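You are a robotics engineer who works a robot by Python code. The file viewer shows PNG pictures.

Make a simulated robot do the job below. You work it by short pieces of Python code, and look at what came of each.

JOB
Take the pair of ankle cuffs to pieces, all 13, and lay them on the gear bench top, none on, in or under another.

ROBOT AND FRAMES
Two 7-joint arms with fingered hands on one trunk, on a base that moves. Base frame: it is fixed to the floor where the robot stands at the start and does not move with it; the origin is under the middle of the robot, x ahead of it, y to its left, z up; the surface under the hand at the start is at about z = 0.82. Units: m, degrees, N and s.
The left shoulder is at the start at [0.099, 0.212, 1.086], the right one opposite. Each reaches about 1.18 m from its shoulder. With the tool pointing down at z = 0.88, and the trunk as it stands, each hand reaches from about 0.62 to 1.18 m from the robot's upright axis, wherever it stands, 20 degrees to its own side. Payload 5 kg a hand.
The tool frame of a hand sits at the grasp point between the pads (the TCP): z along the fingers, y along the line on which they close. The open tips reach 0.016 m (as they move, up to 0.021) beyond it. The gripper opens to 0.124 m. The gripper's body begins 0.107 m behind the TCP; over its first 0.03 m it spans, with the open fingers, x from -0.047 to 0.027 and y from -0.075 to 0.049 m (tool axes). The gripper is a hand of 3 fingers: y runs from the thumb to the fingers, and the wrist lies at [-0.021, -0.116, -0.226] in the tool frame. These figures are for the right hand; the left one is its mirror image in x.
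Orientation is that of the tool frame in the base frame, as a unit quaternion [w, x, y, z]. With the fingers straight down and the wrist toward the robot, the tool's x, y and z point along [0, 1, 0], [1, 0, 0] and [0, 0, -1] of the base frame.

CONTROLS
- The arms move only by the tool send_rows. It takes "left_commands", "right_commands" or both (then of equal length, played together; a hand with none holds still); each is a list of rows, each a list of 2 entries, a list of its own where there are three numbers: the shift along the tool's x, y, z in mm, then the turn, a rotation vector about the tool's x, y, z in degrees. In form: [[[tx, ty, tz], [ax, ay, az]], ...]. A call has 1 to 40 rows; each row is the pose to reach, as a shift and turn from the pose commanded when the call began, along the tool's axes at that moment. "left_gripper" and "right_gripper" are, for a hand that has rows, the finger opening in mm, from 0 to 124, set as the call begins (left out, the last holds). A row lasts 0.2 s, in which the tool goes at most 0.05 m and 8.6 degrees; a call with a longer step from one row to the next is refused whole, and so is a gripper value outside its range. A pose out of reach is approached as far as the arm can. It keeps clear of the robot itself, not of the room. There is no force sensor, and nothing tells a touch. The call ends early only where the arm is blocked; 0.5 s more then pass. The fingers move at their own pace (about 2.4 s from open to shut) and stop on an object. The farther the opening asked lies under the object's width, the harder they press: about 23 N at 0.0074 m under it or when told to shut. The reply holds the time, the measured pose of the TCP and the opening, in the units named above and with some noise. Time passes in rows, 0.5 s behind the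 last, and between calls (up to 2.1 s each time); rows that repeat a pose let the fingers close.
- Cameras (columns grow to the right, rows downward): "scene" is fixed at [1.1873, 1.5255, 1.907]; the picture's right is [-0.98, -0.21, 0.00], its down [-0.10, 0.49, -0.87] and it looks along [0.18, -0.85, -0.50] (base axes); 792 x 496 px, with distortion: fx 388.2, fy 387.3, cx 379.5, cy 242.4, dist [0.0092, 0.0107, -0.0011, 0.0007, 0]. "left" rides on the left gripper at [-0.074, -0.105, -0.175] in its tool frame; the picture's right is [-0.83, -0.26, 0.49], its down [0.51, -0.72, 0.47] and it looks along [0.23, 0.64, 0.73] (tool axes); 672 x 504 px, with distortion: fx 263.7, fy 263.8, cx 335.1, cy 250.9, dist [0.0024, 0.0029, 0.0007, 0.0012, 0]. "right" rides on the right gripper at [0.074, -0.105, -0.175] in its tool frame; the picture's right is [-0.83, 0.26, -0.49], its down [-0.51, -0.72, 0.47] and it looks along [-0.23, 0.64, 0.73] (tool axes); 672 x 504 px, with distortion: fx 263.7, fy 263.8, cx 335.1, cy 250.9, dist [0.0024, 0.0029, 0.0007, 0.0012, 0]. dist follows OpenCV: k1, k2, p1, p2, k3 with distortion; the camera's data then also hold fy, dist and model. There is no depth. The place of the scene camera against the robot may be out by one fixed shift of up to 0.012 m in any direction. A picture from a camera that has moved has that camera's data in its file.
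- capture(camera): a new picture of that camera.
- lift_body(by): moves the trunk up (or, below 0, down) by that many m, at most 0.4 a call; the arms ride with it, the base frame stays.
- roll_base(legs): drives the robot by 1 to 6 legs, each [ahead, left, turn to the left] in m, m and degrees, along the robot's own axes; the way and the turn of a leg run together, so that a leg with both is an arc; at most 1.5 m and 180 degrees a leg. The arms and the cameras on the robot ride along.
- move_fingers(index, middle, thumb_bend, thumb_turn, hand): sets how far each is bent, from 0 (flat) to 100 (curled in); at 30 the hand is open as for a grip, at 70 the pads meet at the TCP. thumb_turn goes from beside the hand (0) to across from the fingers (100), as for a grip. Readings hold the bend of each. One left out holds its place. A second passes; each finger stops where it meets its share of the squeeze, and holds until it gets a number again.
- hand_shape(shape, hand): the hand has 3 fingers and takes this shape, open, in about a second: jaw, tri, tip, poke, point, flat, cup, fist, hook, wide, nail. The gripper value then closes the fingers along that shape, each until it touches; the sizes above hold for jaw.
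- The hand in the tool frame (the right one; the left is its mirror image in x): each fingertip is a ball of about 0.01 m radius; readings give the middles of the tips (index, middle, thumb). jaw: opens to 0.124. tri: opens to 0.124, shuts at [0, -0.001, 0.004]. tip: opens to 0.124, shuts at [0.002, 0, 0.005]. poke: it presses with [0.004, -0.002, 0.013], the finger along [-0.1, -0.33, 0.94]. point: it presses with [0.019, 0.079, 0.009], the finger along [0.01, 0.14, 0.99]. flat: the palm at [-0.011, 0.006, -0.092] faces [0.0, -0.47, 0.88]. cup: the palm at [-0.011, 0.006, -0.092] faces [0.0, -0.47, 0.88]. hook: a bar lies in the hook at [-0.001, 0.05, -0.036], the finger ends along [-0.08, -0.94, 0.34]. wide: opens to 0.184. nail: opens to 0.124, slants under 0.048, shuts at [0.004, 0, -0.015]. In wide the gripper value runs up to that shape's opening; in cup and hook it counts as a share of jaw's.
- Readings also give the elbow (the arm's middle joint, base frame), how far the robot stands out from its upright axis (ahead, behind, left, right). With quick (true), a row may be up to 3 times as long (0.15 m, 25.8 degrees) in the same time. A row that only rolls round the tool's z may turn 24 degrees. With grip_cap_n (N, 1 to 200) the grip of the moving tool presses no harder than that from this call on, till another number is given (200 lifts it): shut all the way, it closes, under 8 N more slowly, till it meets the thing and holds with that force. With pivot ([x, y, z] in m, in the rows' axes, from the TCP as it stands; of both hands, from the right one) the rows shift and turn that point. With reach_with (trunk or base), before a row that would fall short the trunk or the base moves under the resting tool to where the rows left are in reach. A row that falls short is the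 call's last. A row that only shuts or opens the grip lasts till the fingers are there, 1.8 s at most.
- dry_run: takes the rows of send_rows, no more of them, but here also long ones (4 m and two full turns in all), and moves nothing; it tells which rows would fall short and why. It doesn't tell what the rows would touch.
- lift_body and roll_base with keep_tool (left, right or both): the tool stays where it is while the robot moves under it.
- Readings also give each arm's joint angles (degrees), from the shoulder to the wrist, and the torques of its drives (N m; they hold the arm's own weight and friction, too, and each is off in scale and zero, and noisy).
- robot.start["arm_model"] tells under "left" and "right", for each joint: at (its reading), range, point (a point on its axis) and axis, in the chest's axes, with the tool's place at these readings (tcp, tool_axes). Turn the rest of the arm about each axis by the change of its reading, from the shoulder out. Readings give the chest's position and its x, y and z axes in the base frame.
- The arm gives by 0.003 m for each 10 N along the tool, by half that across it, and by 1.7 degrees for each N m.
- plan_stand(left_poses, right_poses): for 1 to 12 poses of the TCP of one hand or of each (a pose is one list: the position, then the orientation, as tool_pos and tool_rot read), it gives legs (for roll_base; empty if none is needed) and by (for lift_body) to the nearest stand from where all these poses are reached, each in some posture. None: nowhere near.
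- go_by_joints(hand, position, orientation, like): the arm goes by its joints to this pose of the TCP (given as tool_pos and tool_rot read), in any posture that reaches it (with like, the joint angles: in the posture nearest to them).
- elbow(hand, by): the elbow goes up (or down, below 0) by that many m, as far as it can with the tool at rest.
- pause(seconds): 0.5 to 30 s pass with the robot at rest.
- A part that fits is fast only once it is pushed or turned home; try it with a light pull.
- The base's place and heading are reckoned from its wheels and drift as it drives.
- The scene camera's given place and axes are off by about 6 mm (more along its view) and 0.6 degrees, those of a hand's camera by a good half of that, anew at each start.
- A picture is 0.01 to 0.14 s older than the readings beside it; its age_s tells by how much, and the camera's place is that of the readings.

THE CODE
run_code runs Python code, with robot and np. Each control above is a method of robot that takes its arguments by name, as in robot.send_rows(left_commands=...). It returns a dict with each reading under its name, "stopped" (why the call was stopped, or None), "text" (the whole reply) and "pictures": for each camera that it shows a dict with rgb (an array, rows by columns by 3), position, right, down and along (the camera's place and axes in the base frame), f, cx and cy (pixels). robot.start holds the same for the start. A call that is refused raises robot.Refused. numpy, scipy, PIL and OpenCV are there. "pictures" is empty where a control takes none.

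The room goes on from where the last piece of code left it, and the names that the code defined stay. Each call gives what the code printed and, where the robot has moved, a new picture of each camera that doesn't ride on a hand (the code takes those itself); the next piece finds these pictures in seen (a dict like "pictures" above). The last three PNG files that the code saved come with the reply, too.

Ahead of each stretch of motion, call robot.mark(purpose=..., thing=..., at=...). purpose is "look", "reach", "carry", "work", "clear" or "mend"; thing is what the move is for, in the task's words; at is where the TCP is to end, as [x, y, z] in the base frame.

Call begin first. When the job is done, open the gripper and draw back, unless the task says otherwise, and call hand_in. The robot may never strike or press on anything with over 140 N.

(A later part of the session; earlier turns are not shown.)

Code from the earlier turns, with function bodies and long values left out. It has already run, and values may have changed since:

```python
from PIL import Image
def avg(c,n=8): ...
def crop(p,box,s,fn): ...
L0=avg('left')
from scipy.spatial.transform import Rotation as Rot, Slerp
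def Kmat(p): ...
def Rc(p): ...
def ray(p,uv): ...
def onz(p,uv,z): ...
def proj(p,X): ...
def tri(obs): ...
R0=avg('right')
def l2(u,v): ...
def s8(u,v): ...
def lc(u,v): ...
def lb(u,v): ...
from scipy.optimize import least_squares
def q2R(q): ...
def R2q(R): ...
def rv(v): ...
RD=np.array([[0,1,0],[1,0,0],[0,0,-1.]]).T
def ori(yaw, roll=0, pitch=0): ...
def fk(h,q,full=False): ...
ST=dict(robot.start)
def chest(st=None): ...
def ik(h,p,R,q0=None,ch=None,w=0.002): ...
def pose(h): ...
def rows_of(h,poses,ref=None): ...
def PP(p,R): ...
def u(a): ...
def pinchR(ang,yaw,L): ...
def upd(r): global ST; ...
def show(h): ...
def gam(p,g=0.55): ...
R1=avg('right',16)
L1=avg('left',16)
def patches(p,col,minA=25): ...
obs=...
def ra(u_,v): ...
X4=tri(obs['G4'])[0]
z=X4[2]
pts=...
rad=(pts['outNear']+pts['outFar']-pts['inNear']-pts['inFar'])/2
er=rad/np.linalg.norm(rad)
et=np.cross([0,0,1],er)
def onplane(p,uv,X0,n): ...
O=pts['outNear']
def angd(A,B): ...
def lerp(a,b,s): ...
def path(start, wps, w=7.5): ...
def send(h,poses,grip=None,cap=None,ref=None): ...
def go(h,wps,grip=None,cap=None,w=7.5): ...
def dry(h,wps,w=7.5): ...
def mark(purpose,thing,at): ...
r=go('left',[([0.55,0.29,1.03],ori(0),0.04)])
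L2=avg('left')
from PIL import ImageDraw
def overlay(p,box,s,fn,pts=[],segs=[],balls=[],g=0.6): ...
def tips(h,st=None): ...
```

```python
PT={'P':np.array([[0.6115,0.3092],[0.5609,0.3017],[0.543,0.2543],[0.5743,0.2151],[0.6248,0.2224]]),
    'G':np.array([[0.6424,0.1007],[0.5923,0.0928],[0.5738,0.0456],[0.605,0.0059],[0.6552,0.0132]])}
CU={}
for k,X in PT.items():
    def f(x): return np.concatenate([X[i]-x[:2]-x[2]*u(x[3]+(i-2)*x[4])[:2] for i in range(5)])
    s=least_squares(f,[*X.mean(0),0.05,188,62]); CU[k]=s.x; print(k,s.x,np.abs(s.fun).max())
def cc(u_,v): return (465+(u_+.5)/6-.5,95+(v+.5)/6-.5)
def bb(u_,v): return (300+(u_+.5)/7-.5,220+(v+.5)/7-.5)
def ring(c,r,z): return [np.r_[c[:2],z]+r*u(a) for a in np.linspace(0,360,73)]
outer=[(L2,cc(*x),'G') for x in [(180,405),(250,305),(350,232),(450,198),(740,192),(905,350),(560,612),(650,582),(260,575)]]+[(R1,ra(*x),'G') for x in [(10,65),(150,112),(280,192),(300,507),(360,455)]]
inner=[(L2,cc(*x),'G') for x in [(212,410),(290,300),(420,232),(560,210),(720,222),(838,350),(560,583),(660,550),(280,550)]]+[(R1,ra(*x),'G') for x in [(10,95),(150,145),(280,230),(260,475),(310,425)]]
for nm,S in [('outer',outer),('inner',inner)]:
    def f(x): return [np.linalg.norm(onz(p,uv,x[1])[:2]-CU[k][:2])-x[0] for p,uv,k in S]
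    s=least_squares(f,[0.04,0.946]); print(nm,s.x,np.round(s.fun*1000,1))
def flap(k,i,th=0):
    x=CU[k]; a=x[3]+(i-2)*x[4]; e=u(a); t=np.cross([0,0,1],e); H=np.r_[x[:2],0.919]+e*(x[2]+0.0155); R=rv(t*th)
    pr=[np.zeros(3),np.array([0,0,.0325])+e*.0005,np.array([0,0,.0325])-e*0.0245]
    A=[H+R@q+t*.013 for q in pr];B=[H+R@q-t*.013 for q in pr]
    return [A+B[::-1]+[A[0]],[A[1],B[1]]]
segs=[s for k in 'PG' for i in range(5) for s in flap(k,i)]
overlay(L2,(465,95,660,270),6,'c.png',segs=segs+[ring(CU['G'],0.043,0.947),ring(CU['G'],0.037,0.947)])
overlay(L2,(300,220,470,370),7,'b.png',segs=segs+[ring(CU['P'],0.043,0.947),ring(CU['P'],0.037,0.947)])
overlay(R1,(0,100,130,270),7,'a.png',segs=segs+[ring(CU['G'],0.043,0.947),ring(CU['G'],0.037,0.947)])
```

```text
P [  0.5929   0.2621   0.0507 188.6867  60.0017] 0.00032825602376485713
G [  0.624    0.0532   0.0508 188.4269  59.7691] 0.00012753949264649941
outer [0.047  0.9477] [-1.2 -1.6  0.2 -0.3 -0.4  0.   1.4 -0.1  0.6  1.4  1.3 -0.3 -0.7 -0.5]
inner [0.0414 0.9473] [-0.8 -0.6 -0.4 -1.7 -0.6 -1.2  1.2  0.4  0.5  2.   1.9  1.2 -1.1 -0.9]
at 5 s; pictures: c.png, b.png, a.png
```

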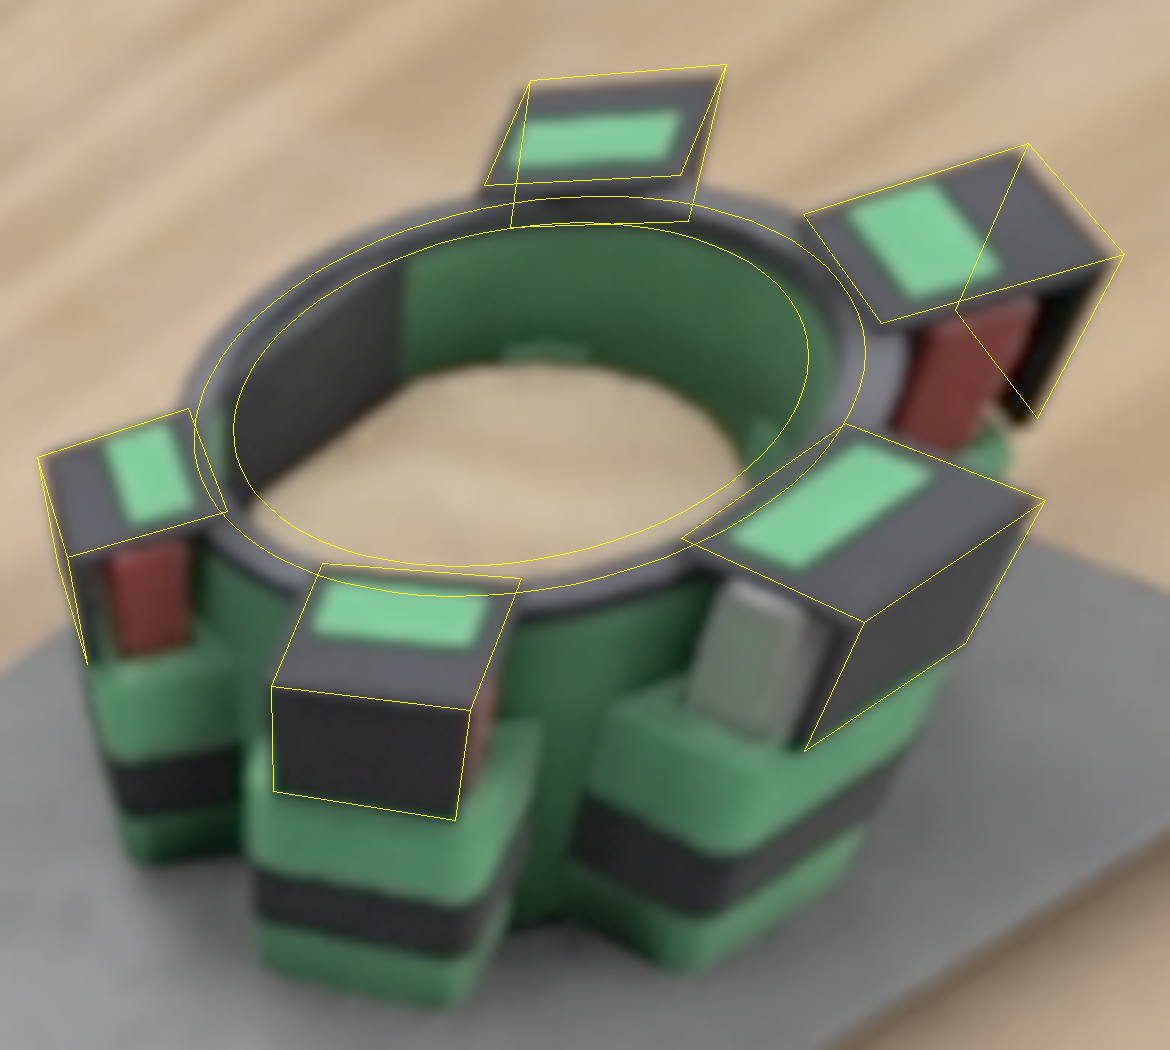

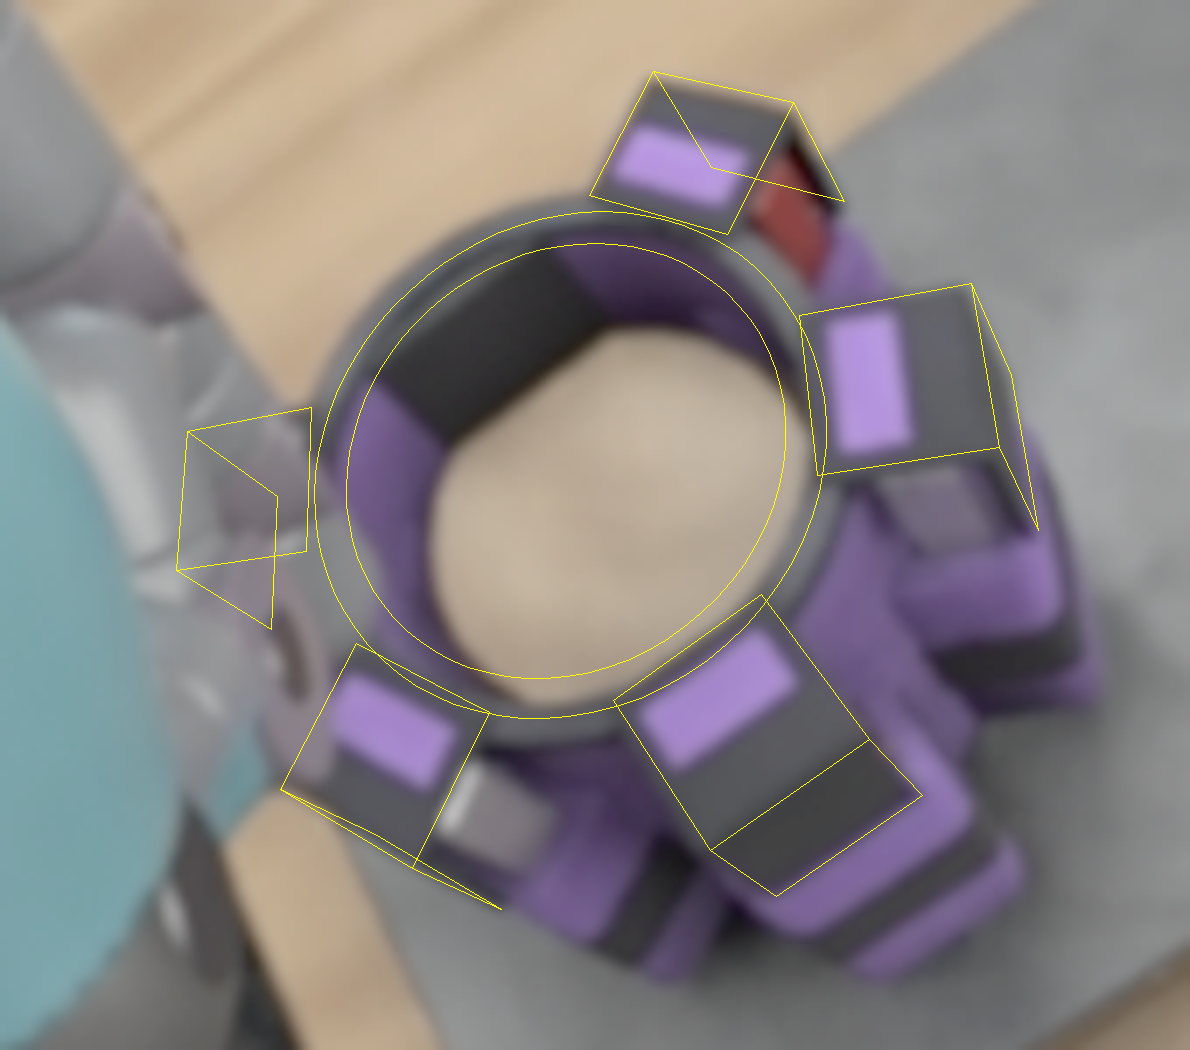

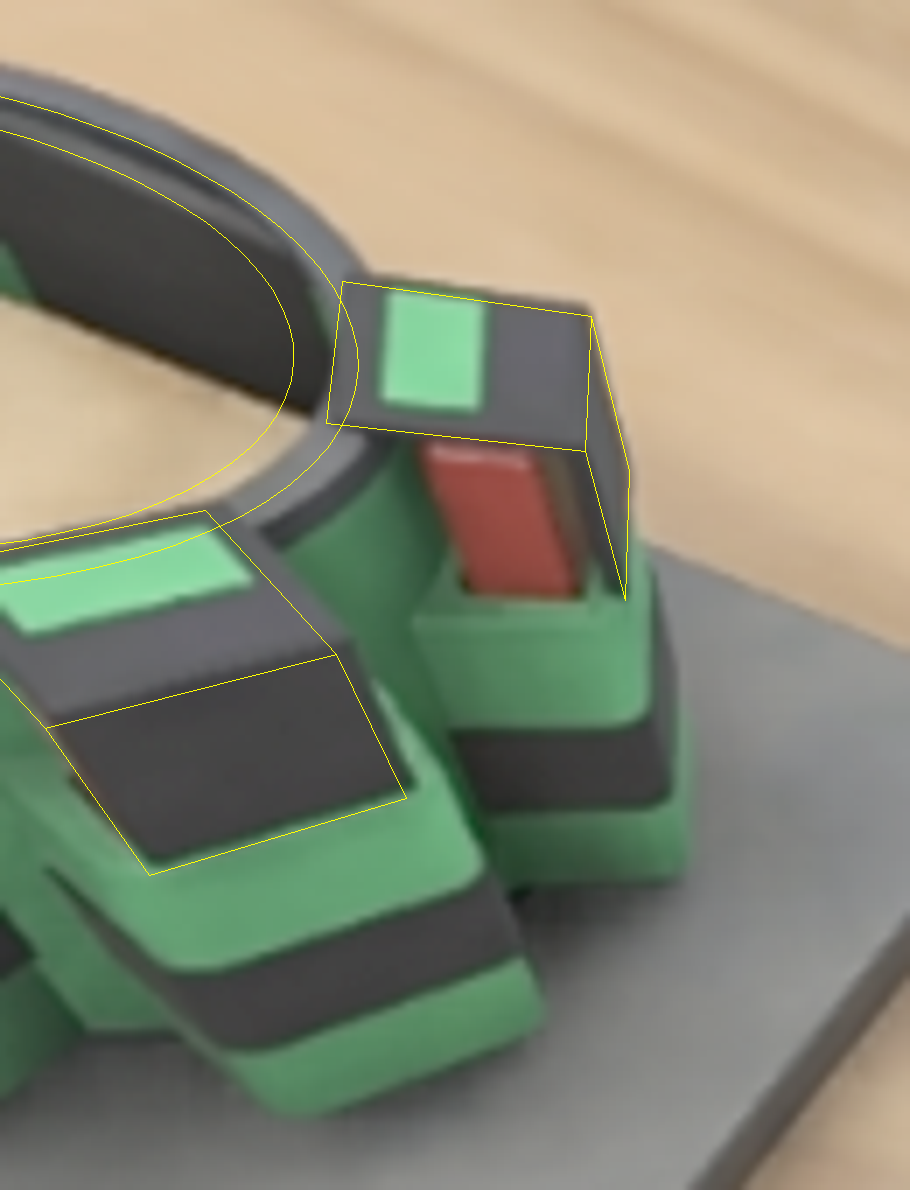

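```python
def pk(k,i):
    x=CU[k]; a=x[3]+(i-2)*60; return np.r_[x[:2],0],u(a),a
def rz(k,i,r,z):
    c0,e,a=pk(k,i); return c0+e*r/1000+np.array([0,0,z/1000])
TIP=np.array([-0.0034,0.0009,0.0041])
def tipw(X,R,v,b=0,tip=None): return (X-R@(TIP if tip is None else tip),R,v,b)
R_=ori(0)
mark('reach','far right flap of the purple cuff',tipw(rz('P',4,26,954),R_,0)[0])
r=go('left',[tipw(rz('P',4,10,975),R_,0.03,0.01),tipw(rz('P',4,26,954),R_,0.015)])
L3=avg('left'); print(tips('left')[0],rz('P',4,26,954))
segs=[s for k in 'PG' for i in range(5) for s in flap(k,i)]
overlay(L3,(280,220,470,420),6,'a.png',segs=segs,balls=[(tips('left')[0],0.01)])
for col in 'PG':
    for a in patches(L3,col): print(col,a,onz(L3,a[:2],0.952))
```

```text
left rows 6 err mm [2.6 3.1 2. ] deg 0.5 open 0.0 q [100.4, 52.0, -43.9, 115.3, 55.5, -95.2, 47.2]
[0.6118 0.2449 0.956 ] [0.6092 0.2418 0.954 ]
P (np.float64(362.73), np.float64(280.35), 94) [0.6233 0.2194 0.952 ]
P (np.float64(392.07), np.float64(332.28), 277) [0.5736 0.2139 0.952 ]
P (np.float64(296.02), np.float64(398.76), 218) [0.5603 0.3018 0.952 ]
G (np.float64(595.38), np.float64(110.4), 308) [0.6547 0.0117 0.952 ]
G (np.float64(669.46), np.float64(128.86), 28) [0.6127 0.0049 0.952 ]
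G (np.float64(488.34), np.float64(187.73), 259) [0.6419 0.0992 0.952 ]
G (np.float64(658.91), np.float64(205.39), 491) [0.5731 0.0469 0.952 ]
G (np.float64(549.94), np.float64(225.43), 450) [0.5914 0.0913 0.952 ]
at 7 s; pictures: scene, a.png
```

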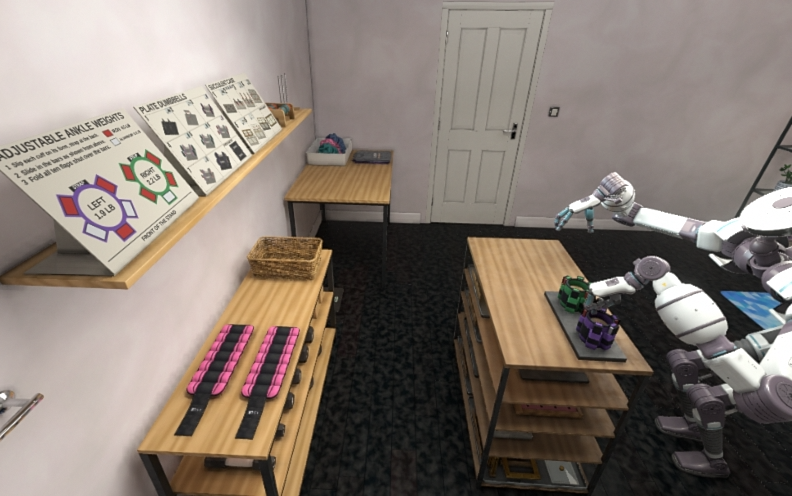

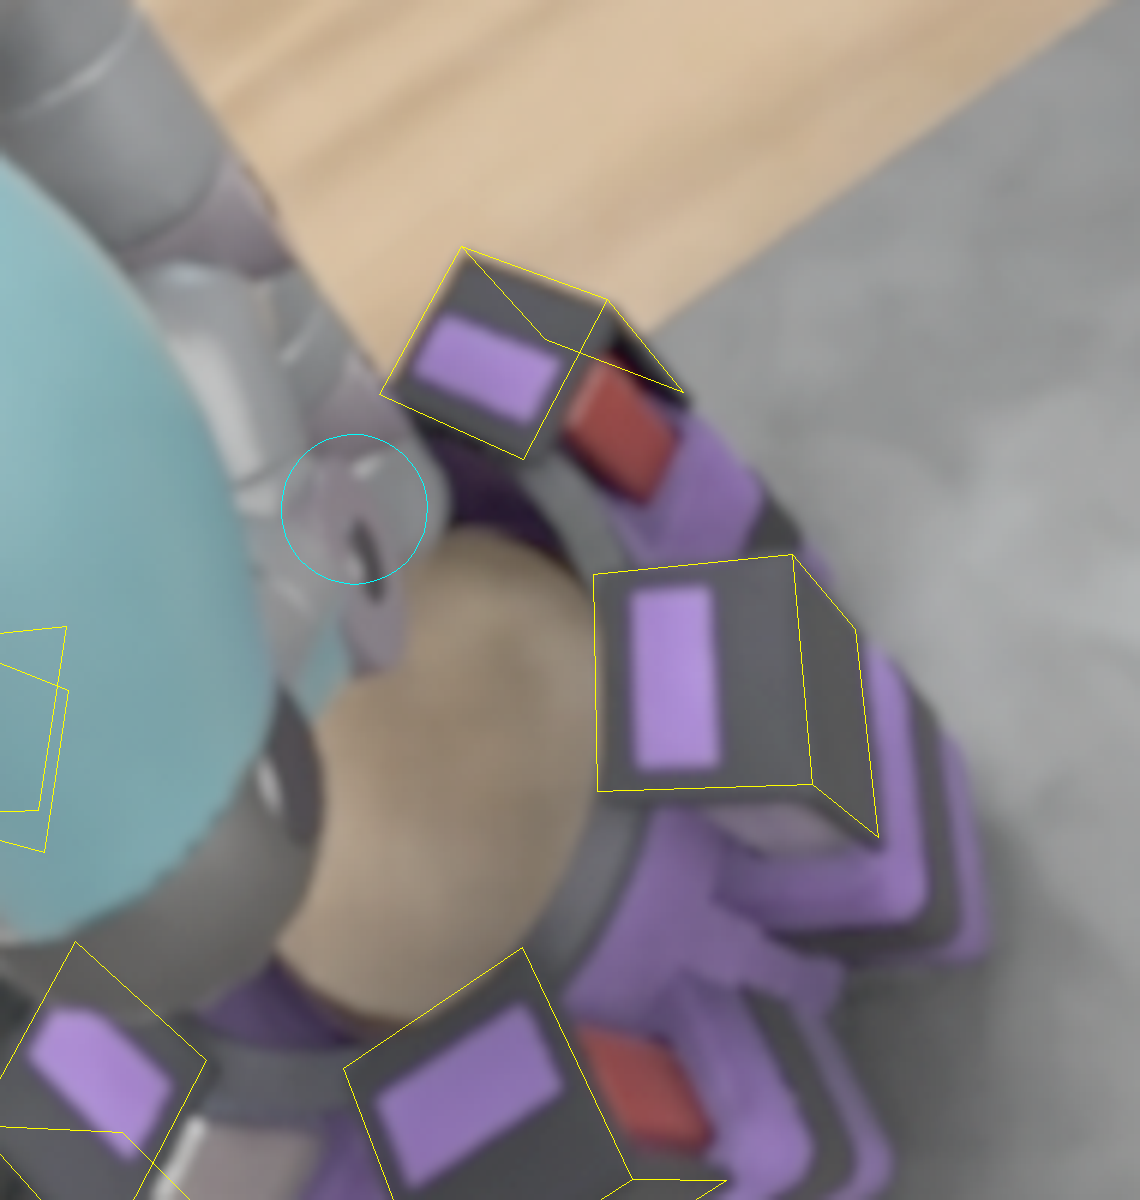

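```python
def campose(p):
    return np.array(p['position']),Rc(p).T
MOUNT={}
for h,pp in [('left',L0),('right',R0)]:
    tp=np.array(robot.start[h+'_tool_pos']);tR=q2R(robot.start[h+'_tool_rot']); cp,cR=campose(pp)
    MOUNT[h]=(tR.T@(cp-tp),tR.T@cR); print(MOUNT[h])
def toolfrom(h,p):
    cp,cR=campose(p); R=cR@MOUNT[h][1].T; return cp-R@MOUNT[h][0],R
for p in [L1,L2,L3]:
    a,R=toolfrom('left',p); print(a,np.degrees(Rot.from_matrix(R@RD.T).as_rotvec()))
print(pose('left')[0],np.degrees(Rot.from_matrix(pose('left')[1]@RD.T).as_rotvec()), tipw(rz('P',4,26,954),R_,0)[0])
print([robot.capture(camera='left')['pictures']['left']['position'] for i in range(4)])
print(robot.dry_run(left_commands=[[[0,0,0],[0,0,0]]]))
print(r['text'])
```

```text
(array([-0.0734, -0.1036, -0.1752]), array([[-0.8304,  0.5054,  0.2345],
       [-0.2599, -0.7237,  0.6393],
       [ 0.4928,  0.4699,  0.7323]]))
(array([ 0.0744, -0.1056, -0.1747]), array([[-0.8304, -0.5062, -0.2327],
       [ 0.2609, -0.7224,  0.6403],
       [-0.4923,  0.471 ,  0.732 ]]))
[0.4298 0.3824 1.1423] [-0.1088 -0.1004 -0.434 ]
[0.5474 0.2884 1.029 ] [-0.0194  0.0798 -0.3657]
[0.6096 0.2479 0.9609] [-0.441  -0.2426  0.118 ]
[0.6109 0.2483 0.9601] [-0.4052 -0.2431  0.1621] [0.6083 0.2452 0.9581]
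[array([0.5054, 0.1756, 1.1363]), array([0.5054, 0.1756, 1.1363]), array([0.5054, 0.1756, 1.1363]), array([0.5054, 0.1756, 1.1363])]
{'stopped': None, 'text': 'every row is in reach\nleft fingertips at the last pose, as now bent (base frame): [[0.612, 0.242, 0.956], [0.607, 0.259, 1.017], [0.607, 0.238, 1.01]]', 'every row is in reach': '', 'left fingertips at the last pose, as now bent (base frame)': [[0.612, 0.242, 0.956], [0.607, 0.259, 1.017], [0.607, 0.238, 1.01]], 'pictures': {}}
time_s: 7.0
left_tool_pos: [0.6109, 0.2483, 0.9601]
left_tool_rot: [0.004, 0.706, 0.708, -0.001]
left_opening: 0.0
left_shape: poke
left_bend: [71.0, 93.0, 100.0, 100.0]
left_fingertips: [[-0.0034, 0.0009, 0.0041], [0.0131, -0.0038, -0.0567], [-0.0089, -0.0039, -0.0493]]
left_joint angles: [100.4, 52.0, -43.9, 115.3, 55.5, -95.2, 47.2]
left_joint torques: [35.7, 10.82, 12.68, 2.26, -0.67, 0.79, 0.04]
left_elbow: [0.2476, 0.5713, 0.9749]
right_tool_pos: [0.5935, -0.2705, 1.052]
right_tool_rot: [0.0, 0.708, 0.706, 0.0]
right_opening: 0.1236
right_shape: jaw
right_bend: [30.0, 30.0, 30.0, 97.0]
right_fingertips: [[0.0086, 0.0708, 0.004], [-0.0162, 0.0719, 0.0049], [0.0004, -0.0715, 0.0023]]
right_joint angles: [110.2, 52.7, -43.8, 113.5, -117.0, 100.9, -134.4]
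right_joint torques: [33.45, 5.08, 14.29, -0.31, -0.83, -1.1, 0.16]
right_elbow: [0.2563, -0.5811, 1.0286]
left joints allow a turn about the tool's z of: [210.0, -140.0]
trunk travel left (down, up): [-0.275, 0.289]
robot x, y, heading: [-0.1452, 0.0021, -0.7]
stands out: [0.837, 0.297, 0.669, 0.673]
chest position: [-0.0644, -0.0, 1.0985]
chest axes: [[0.8074, -0.0042, -0.5899], [0.0051, 1.0, 0.0], [0.5899, -0.003, 0.8075]]
at 7 s; pictures: scene
```

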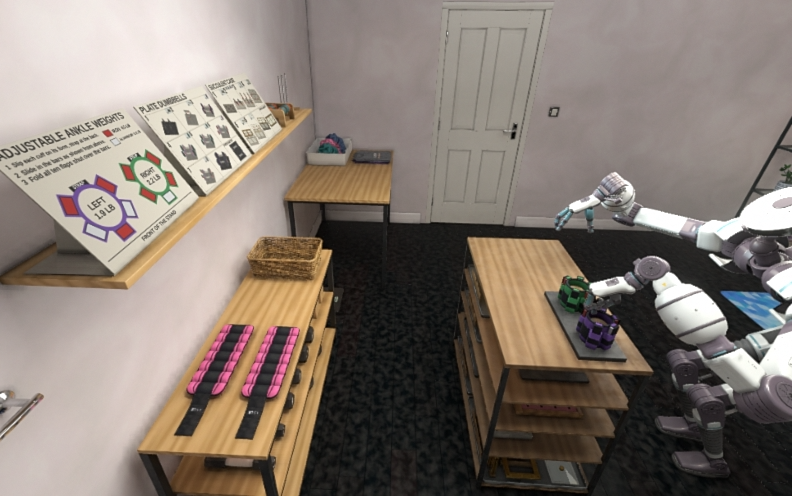

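```python
def getcmd(h,n=10):
    rng=np.random.default_rng(1); T=np.array(ST[h+'_fingertips']); A=[];B=[]
    p0,R0_=pose(h)
    for i in range(n):
        d=R0_.T@(rng.uniform(-1,1,3)*[0.08,0.1,0.04]+[0.06,0,0.05])
        r=robot.dry_run(**{h+'_commands':[[[float(x) for x in d*1000],[0,0,0]]]})
        if 'every row is in reach' not in r['text']: continue
        F=np.array([v for k,v in r.items() if k.startswith(h+' fingertips')][0])
        A+=list(T+d);B+=list(F)
    A=np.array(A);B=np.array(B); R=Rot.align_vectors(B-B.mean(0),A-A.mean(0))[0].as_matrix(); p=B.mean(0)-R@A.mean(0)
    print('cmd fit',len(A)//3,np.abs(A@R.T+p-B).max())
    return p,R
CMD={}
for h in ['left','right']:
    CMD[h]=getcmd(h); print(h,CMD[h][0],np.degrees(Rot.from_matrix(CMD[h][1]@RD.T).as_rotvec()),pose(h)[0])
```

```text
cmd fit 10 0.0012753350721161905
left [0.6109 0.2462 0.9607] [-0.2944 -0.3683  0.3128] [0.6109 0.2483 0.9601]
cmd fit 10 0.0010112269596019852
right [ 0.593  -0.2698  1.0523] [ 0.0053  0.0877 -0.1118] [ 0.5935 -0.2705  1.052 ]
at 7 s; pictures: scene
```

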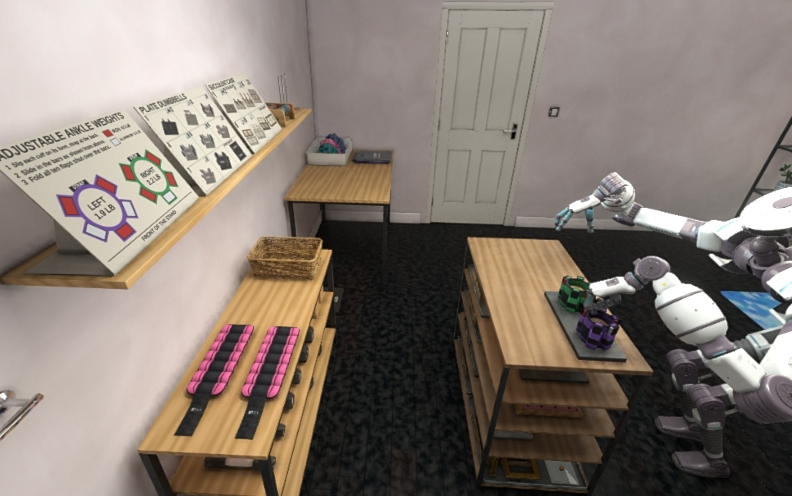

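```python
def send(h,poses,grip=None,cap=None,**kw):
    kw[h+'_commands']=rows_of(h,poses,CMD[h])
    if grip is not None: kw[h+'_gripper']=float(grip)
    if cap is not None: kw['grip_cap_n']=cap
    r=upd(robot.send_rows(**kw))
    p,R=pose(h); e=(p-poses[-1][0])*1000
    print(h,'t',ST['time_s'],'rows',len(poses),'err mm',np.round(e,1),'deg %.1f'%angd(R,poses[-1][1]),'open',ST[h+'_opening'],'q',ST[h+'_joint angles'])
    if r.get('stopped') or np.linalg.norm(e)>8:
        print(r['text']); CMD[h]=getcmd(h); raise RuntimeError('stopped')
    CMD[h]=poses[-1]
    return r
def go(h,wps,grip=None,cap=None,w=7.5):
    ps=path(CMD[h],wps,w)
    assert len(ps)<=40,len(ps)
    return send(h,ps,grip,cap)
def dry(h,wps,w=7.5,v=True):
    ps=path(CMD[h],wps,w); n=len(ps)
    if len(ps)>40: ps=[ps[int(round(i))] for i in np.linspace(0,len(ps)-1,40)]
    r=robot.dry_run(**{h+'_commands':rows_of(h,ps,CMD[h])})
    ok='every row is in reach' in r['text']
    if v: print(n,'ok' if ok else r['text'])
    return ok
mark('work','far right flap of the purple cuff',tipw(rz('P',4,47,960.5),R_,0)[0])
r=go('left',[tipw(rz('P',4,31,954.5),R_,0.005),tipw(rz('P',4,37,957),R_,0.005),tipw(rz('P',4,42,959.5),R_,0.005),tipw(rz('P',4,47,960.5),R_,0.005)])
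L4=avg('left'); print(tips('left')[0],ST['left_fingertips'],ST['left_joint torques'])
overlay(L4,(280,200,470,400),6,'a.png',segs=segs,balls=[(tips('left')[0],0.01)])
S1=avg('scene');crop(gam(S1,.7),(545,265,635,360),12,'b.png')
```

```text
left t 8.7 rows 6 err mm [-0.8  0.8  0.6] deg 0.2 open 0.0 q [101.8, 49.2, -45.0, 114.0, 54.1, -96.8, 47.6]
[0.623  0.2254 0.9615] [[-0.0042, 0.0024, 0.0037], [0.0131, -0.0038, -0.0567], [-0.0089, -0.0039, -0.0493]] [36.08, 10.29, 11.81, 2.49, -0.57, 0.57, -0.19]
at 9 s; pictures: scene, a.png, b.png
```

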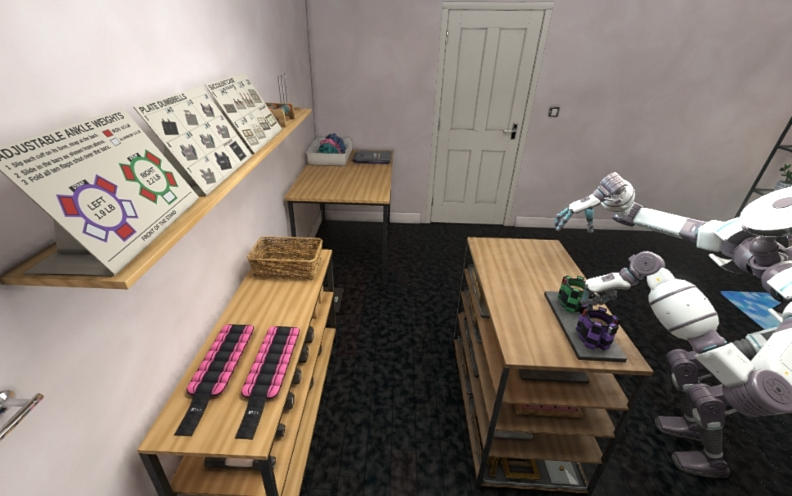

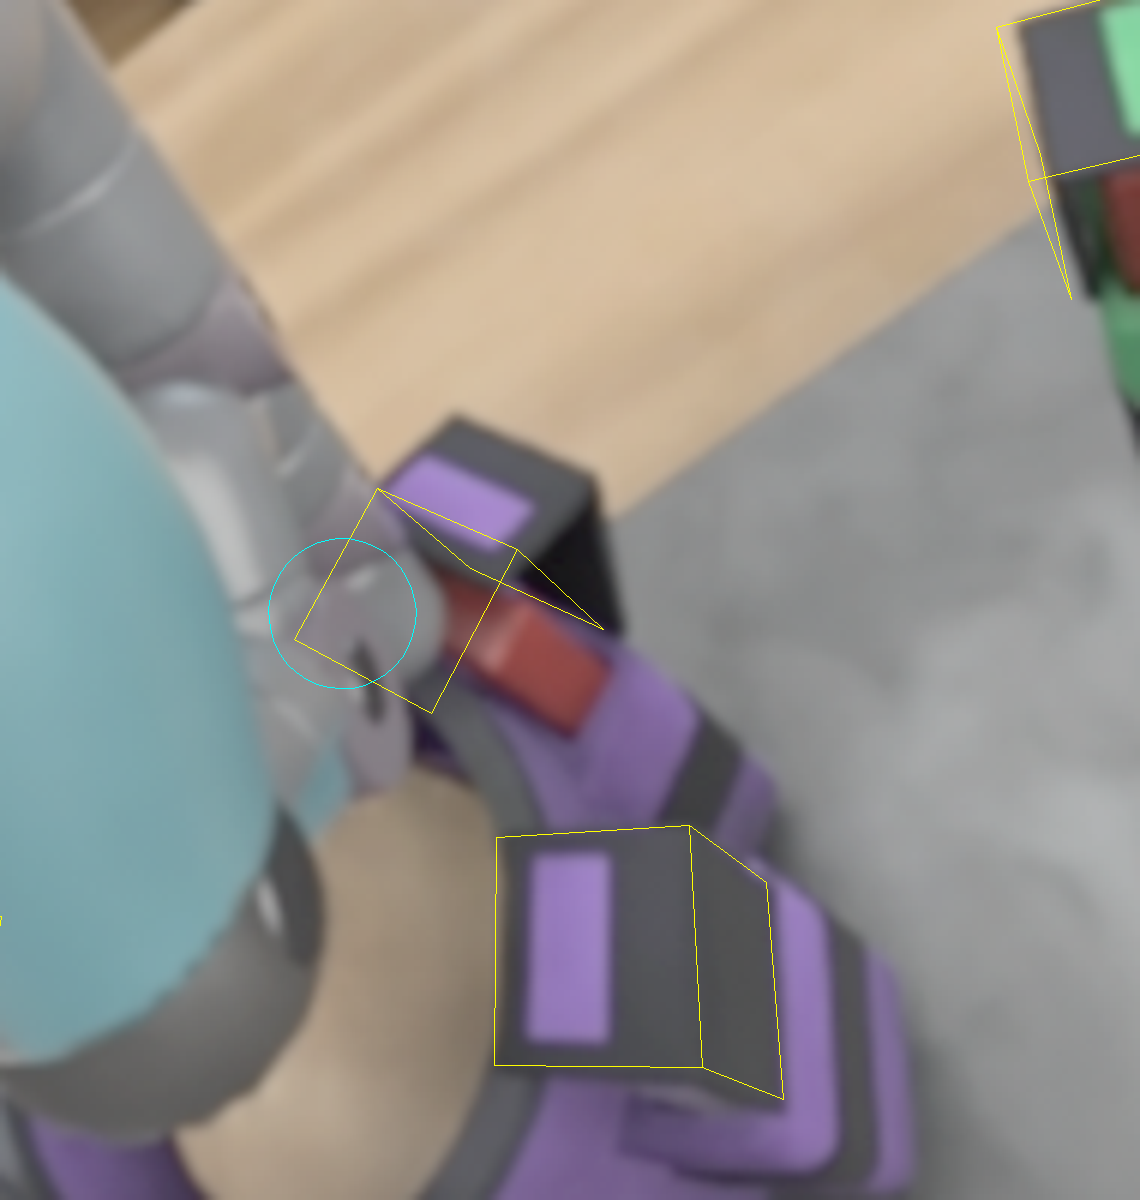

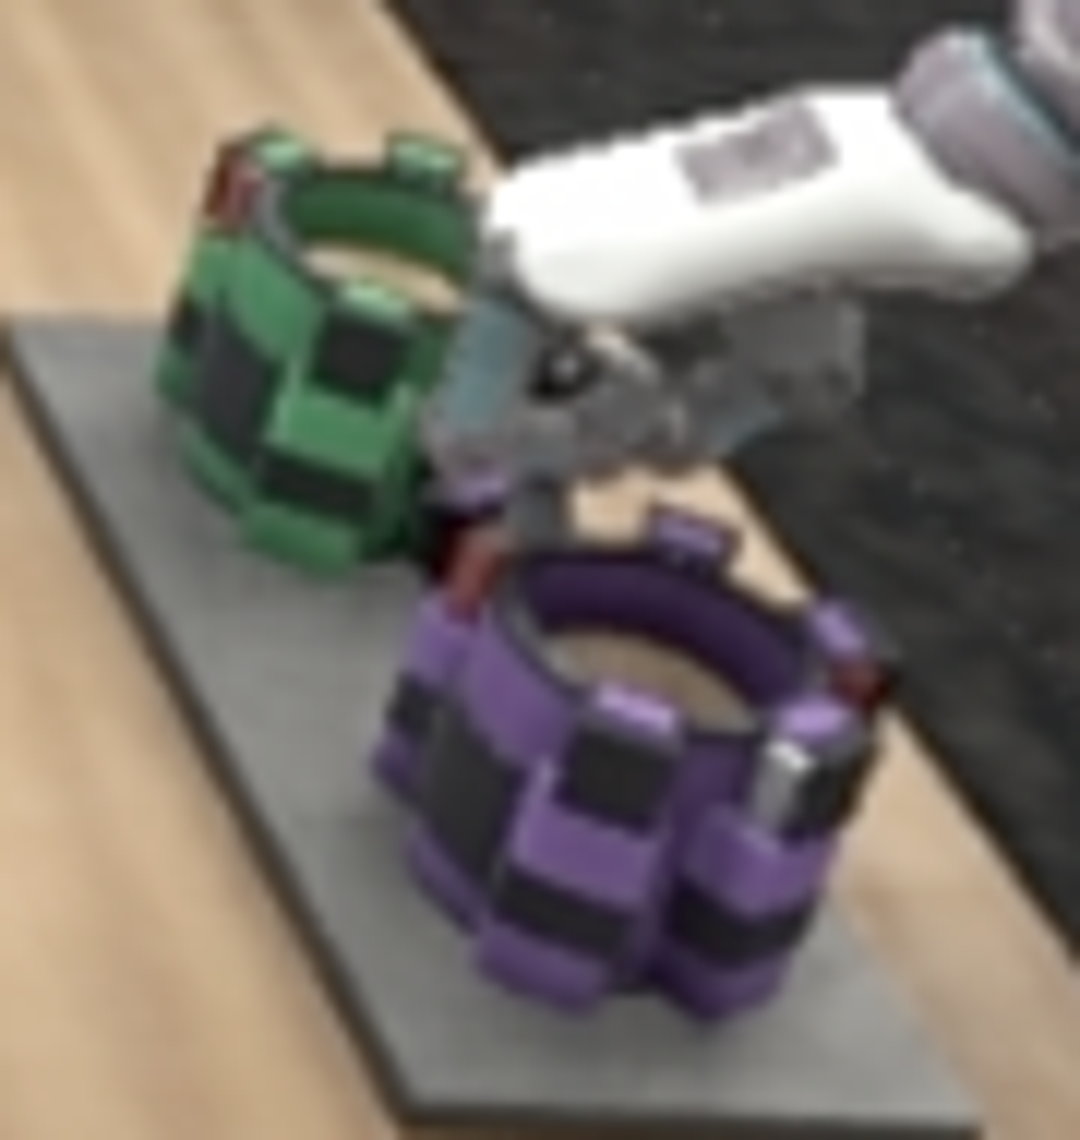

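```python
mark('work','far right flap of the purple cuff',tipw(rz('P',4,83,952),R_,0)[0])
r=go('left',[tipw(rz('P',4,55,961),R_,0.008),tipw(rz('P',4,66,960),R_,0.008),tipw(rz('P',4,76,957),R_,0.008),tipw(rz('P',4,83,952),R_,0.006)])
L5=avg('left'); print(tips('left')[0],ST['left_fingertips'],ST['left_joint torques'])
overlay(L5,(260,200,470,420),5,'a.png',segs=segs[:8]+segs[10:]+flap('P',4,80),balls=[(tips('left')[0],0.01)])
S1=avg('scene');crop(gam(S1,.7),(545,265,635,360),12,'b.png')
```

```text
left t 10.4 rows 6 err mm [-1.4  0.4 -0.2] deg 0.2 open 0.0 q [102.6, 45.0, -46.8, 110.8, 51.4, -96.8, 47.9]
[0.6428 0.1961 0.9518] [[-0.005, 0.0003, 0.0041], [0.0131, -0.0038, -0.0567], [-0.0089, -0.0039, -0.0493]] [38.26, 9.28, 12.43, 2.75, -0.68, 0.68, -0.13]
at 10 s; pictures: scene, a.png, b.png
```

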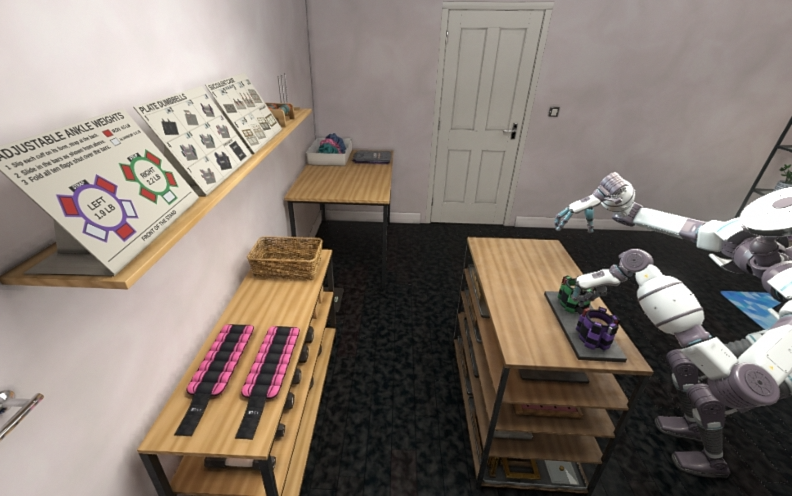

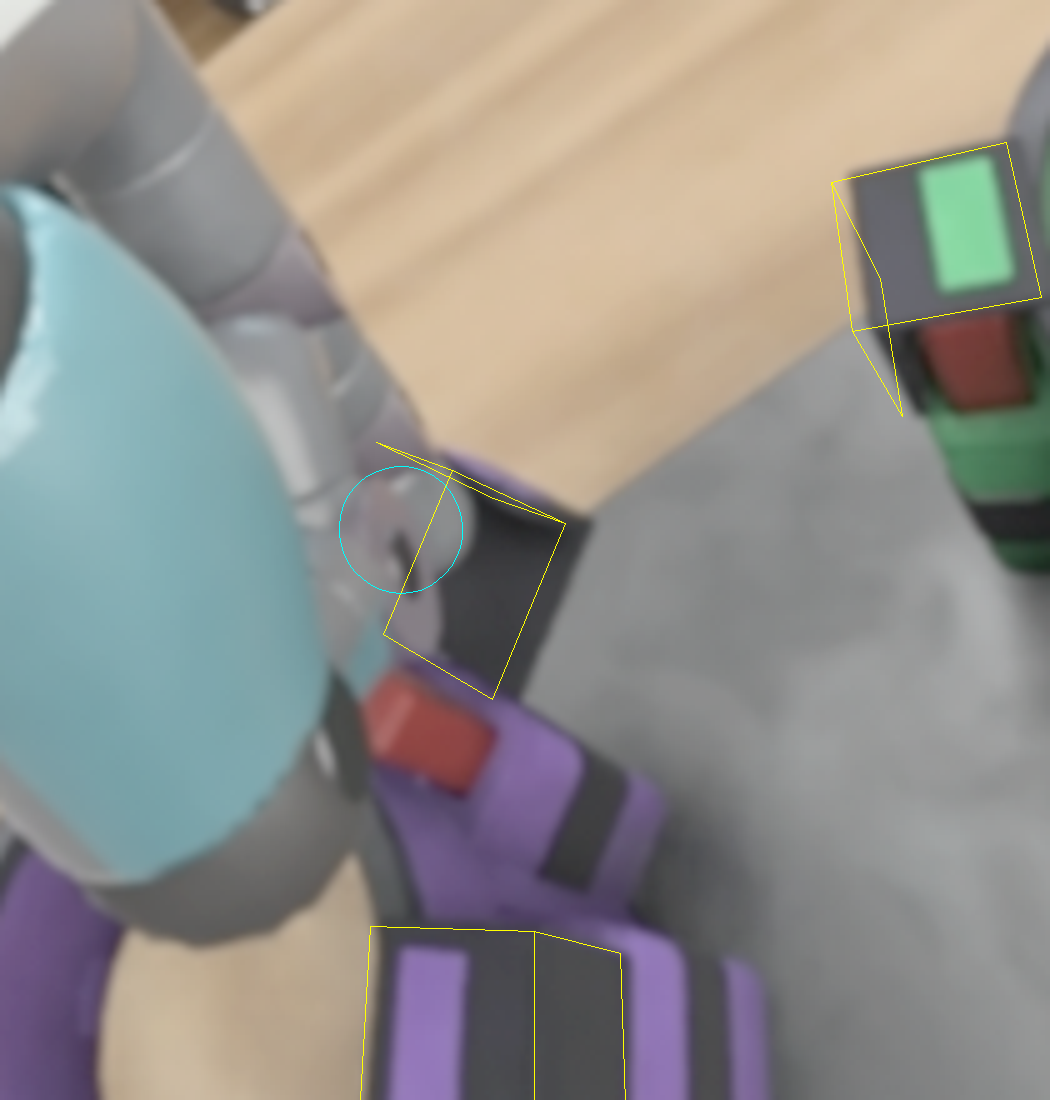

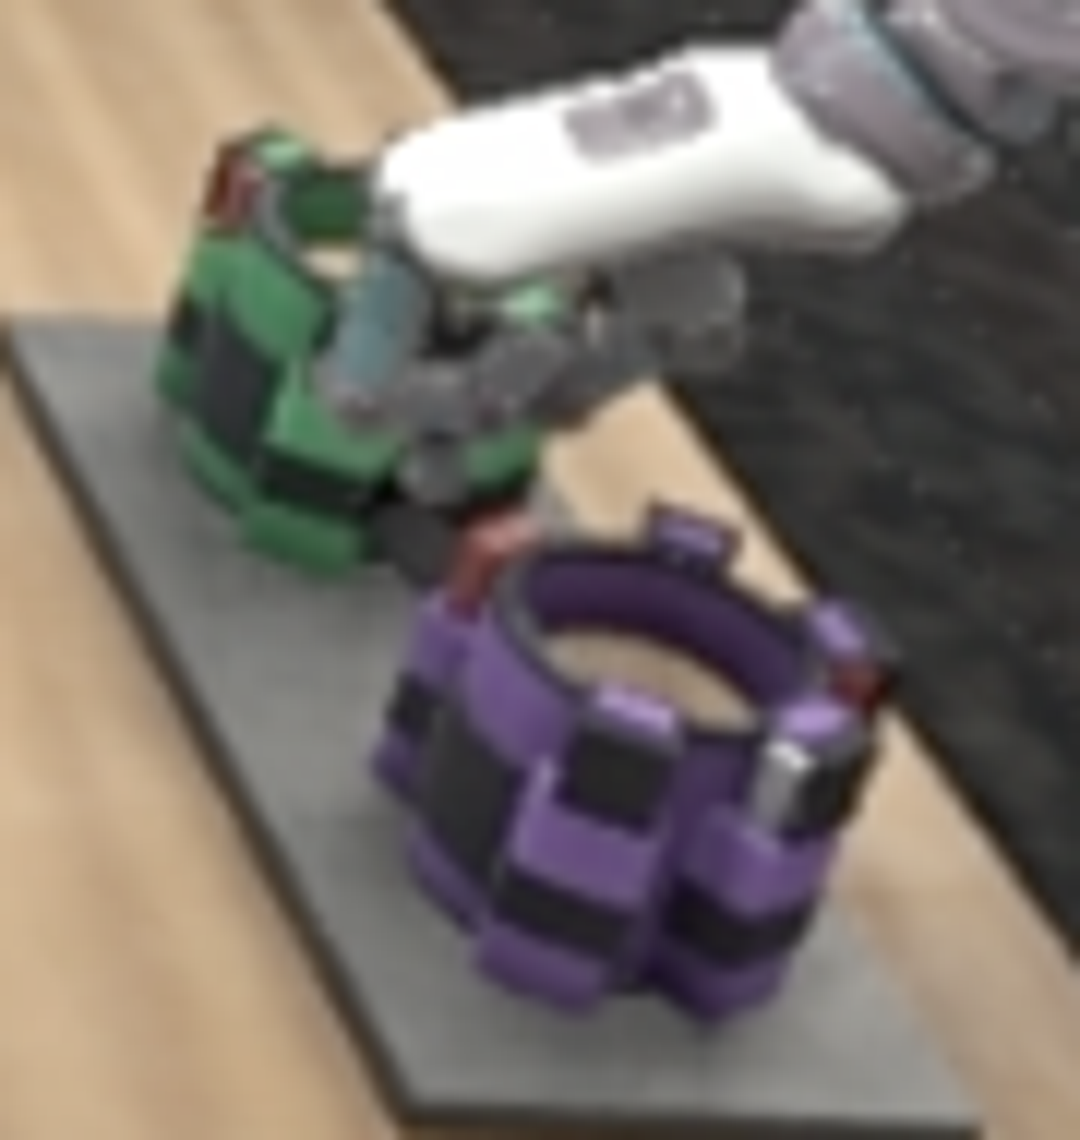

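```python
def swipe(k,i,R,prev=None,tip=None,dz=0,dr=0):
    w=[]
    T=lambda r_,z,v,b=0,kk=k,ii=i: tipw(rz(kk,ii,r_+dr,z+dz),R,v,b,tip)
    if prev is not None:
        w+=[T(72,970,0.02,0.008,*prev)]
        if prev[0]==k: w+=[T(20,971,0.03,0.008)]
        else: w+=[T(20,975,0.04,0.01)]
    w+=[T(25,955,0.012,0.003),T(31,955,0.006),T(37,957.5,0.006),T(43,960.3,0.007),T(55,961,0.01),T(66,960,0.012),T(76,957,0.012),T(84,951,0.01)]
    return w
w=swipe('P',3,R_,('P',4)); dry('left',w)
mark('work','near right flap of the purple cuff',w[-1][0])
r=go('left',w)
L6=avg('left'); print(tips('left')[0],ST['left_fingertips'])
def segsall(opn): return [s for k in 'PG' for i in range(5) for s in flap(k,i,82 if (k,i) in opn else 0)]
overlay(L6,(200,60,672,460),2.6,'a.png',segs=segsall([('P',4),('P',3)]),balls=[(tips('left')[0],0.01)])
S1=avg('scene');crop(gam(S1,.7),(535,265,645,365),10,'b.png')
```

```text
12 ok
left t 13.3 rows 12 err mm [ 2.6 13.2  8.5] deg 2.4 open 0.0 q [101.8, 49.1, -45.9, 123.2, 53.1, -102.5, 55.9]
time_s: 13.3
left_tool_pos: [0.5641, 0.2004, 0.9636]
left_tool_rot: [0.0, 0.695, 0.719, 0.012]
left_opening: 0.0
left_shape: poke
left_bend: [64.0, 93.0, 100.0, 100.0]
left_fingertips: [[-0.0029, 0.0116, 0.0068], [0.0131, -0.0038, -0.0567], [-0.0089, -0.0039, -0.0493]]
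left_joint angles: [101.8, 49.1, -45.9, 123.2, 53.1, -102.5, 55.9]
left_joint torques: [22.02, -18.78, 1.53, 11.73, 5.75, 4.76, 0.8]
left_elbow: [0.2699, 0.5531, 0.972]
right_tool_pos: [0.5919, -0.2664, 1.0535]
right_tool_rot: [0.002, 0.709, 0.705, -0.001]
right_opening: 0.1236
right_shape: jaw
right_bend: [30.0, 30.0, 30.0, 97.0]
right_fingertips: [[0.0086, 0.0708, 0.004], [-0.0162, 0.0719, 0.0049], [0.0004, -0.0715, 0.0023]]
right_joint angles: [110.3, 52.6, -43.8, 113.5, -117.0, 101.0, -134.4]
right_joint torques: [33.9, 5.05, 14.28, -0.27, -0.87, -0.97, 0.16]
right_elbow: [0.2548, -0.5784, 1.0259]
left joints allow a turn about the tool's z of: [220.0, -130.0]
trunk travel left (down, up): [-0.275, 0.289]
robot x, y, heading: [-0.1451, 0.0022, -0.7]
stands out: [0.836, 0.298, 0.652, 0.67]
chest position: [-0.0642, 0.0039, 1.0977]
chest axes: [[0.8075, -0.0055, -0.5898], [0.0047, 1.0, -0.0028], [0.5898, -0.0005, 0.8075]]
cmd fit 10 0.0009760985369929032
Traceback (most recent call last):
  File "code18", line 13, in <module>
    r=go('left',w)
  File "code16", line 16, in go
    return send(h,ps,grip,cap)
  File "code16", line 10, in send
    print(r['text']); CMD[h]=getcmd(h); raise RuntimeError('stopped')
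                                        ^^^^^^^^^^^^^^^^^^^^^^^^^^^^^
RuntimeError: stopped
at 13 s; pictures: scene
```

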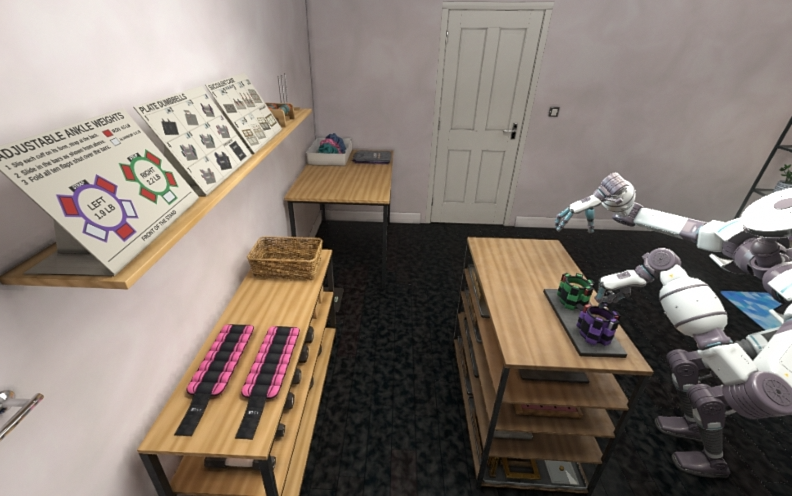

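```python
L6=avg('left'); print(tips('left')[0],CMD['left'][0])
def segsall(opn): return [s for k in 'PG' for i in range(5) for s in flap(k,i,82 if (k,i) in opn else 0)]
overlay(L6,(200,60,672,460),2.6,'a.png',segs=segsall([('P',4)]),balls=[(tips('left')[0],0.01)])
overlay(L6,(260,220,430,380),7,'c.png')
S2=avg('scene');crop(gam(S2,.7),(535,265,645,365),10,'b.png')
for col in 'PG':
    for a in patches(L6,col): print(col,a,onz(L6,a[:2],0.952))
```

```text
[0.5759 0.198  0.957 ] [0.5612 0.1874 0.955 ]
G (np.float64(520.1), np.float64(109.98), 185) [ 0.6551 -0.0078  0.952 ]
G (np.float64(580.24), np.float64(129.22), 318) [ 0.605  -0.0163  0.952 ]
G (np.float64(432.38), np.float64(177.79), 156) [0.6403 0.0792 0.952 ]
G (np.float64(556.83), np.float64(185.26), 380) [0.5728 0.0226 0.952 ]
G (np.float64(473.22), np.float64(206.99), 253) [0.5904 0.0704 0.952 ]
at 13 s; pictures: a.png, c.png, b.png
```

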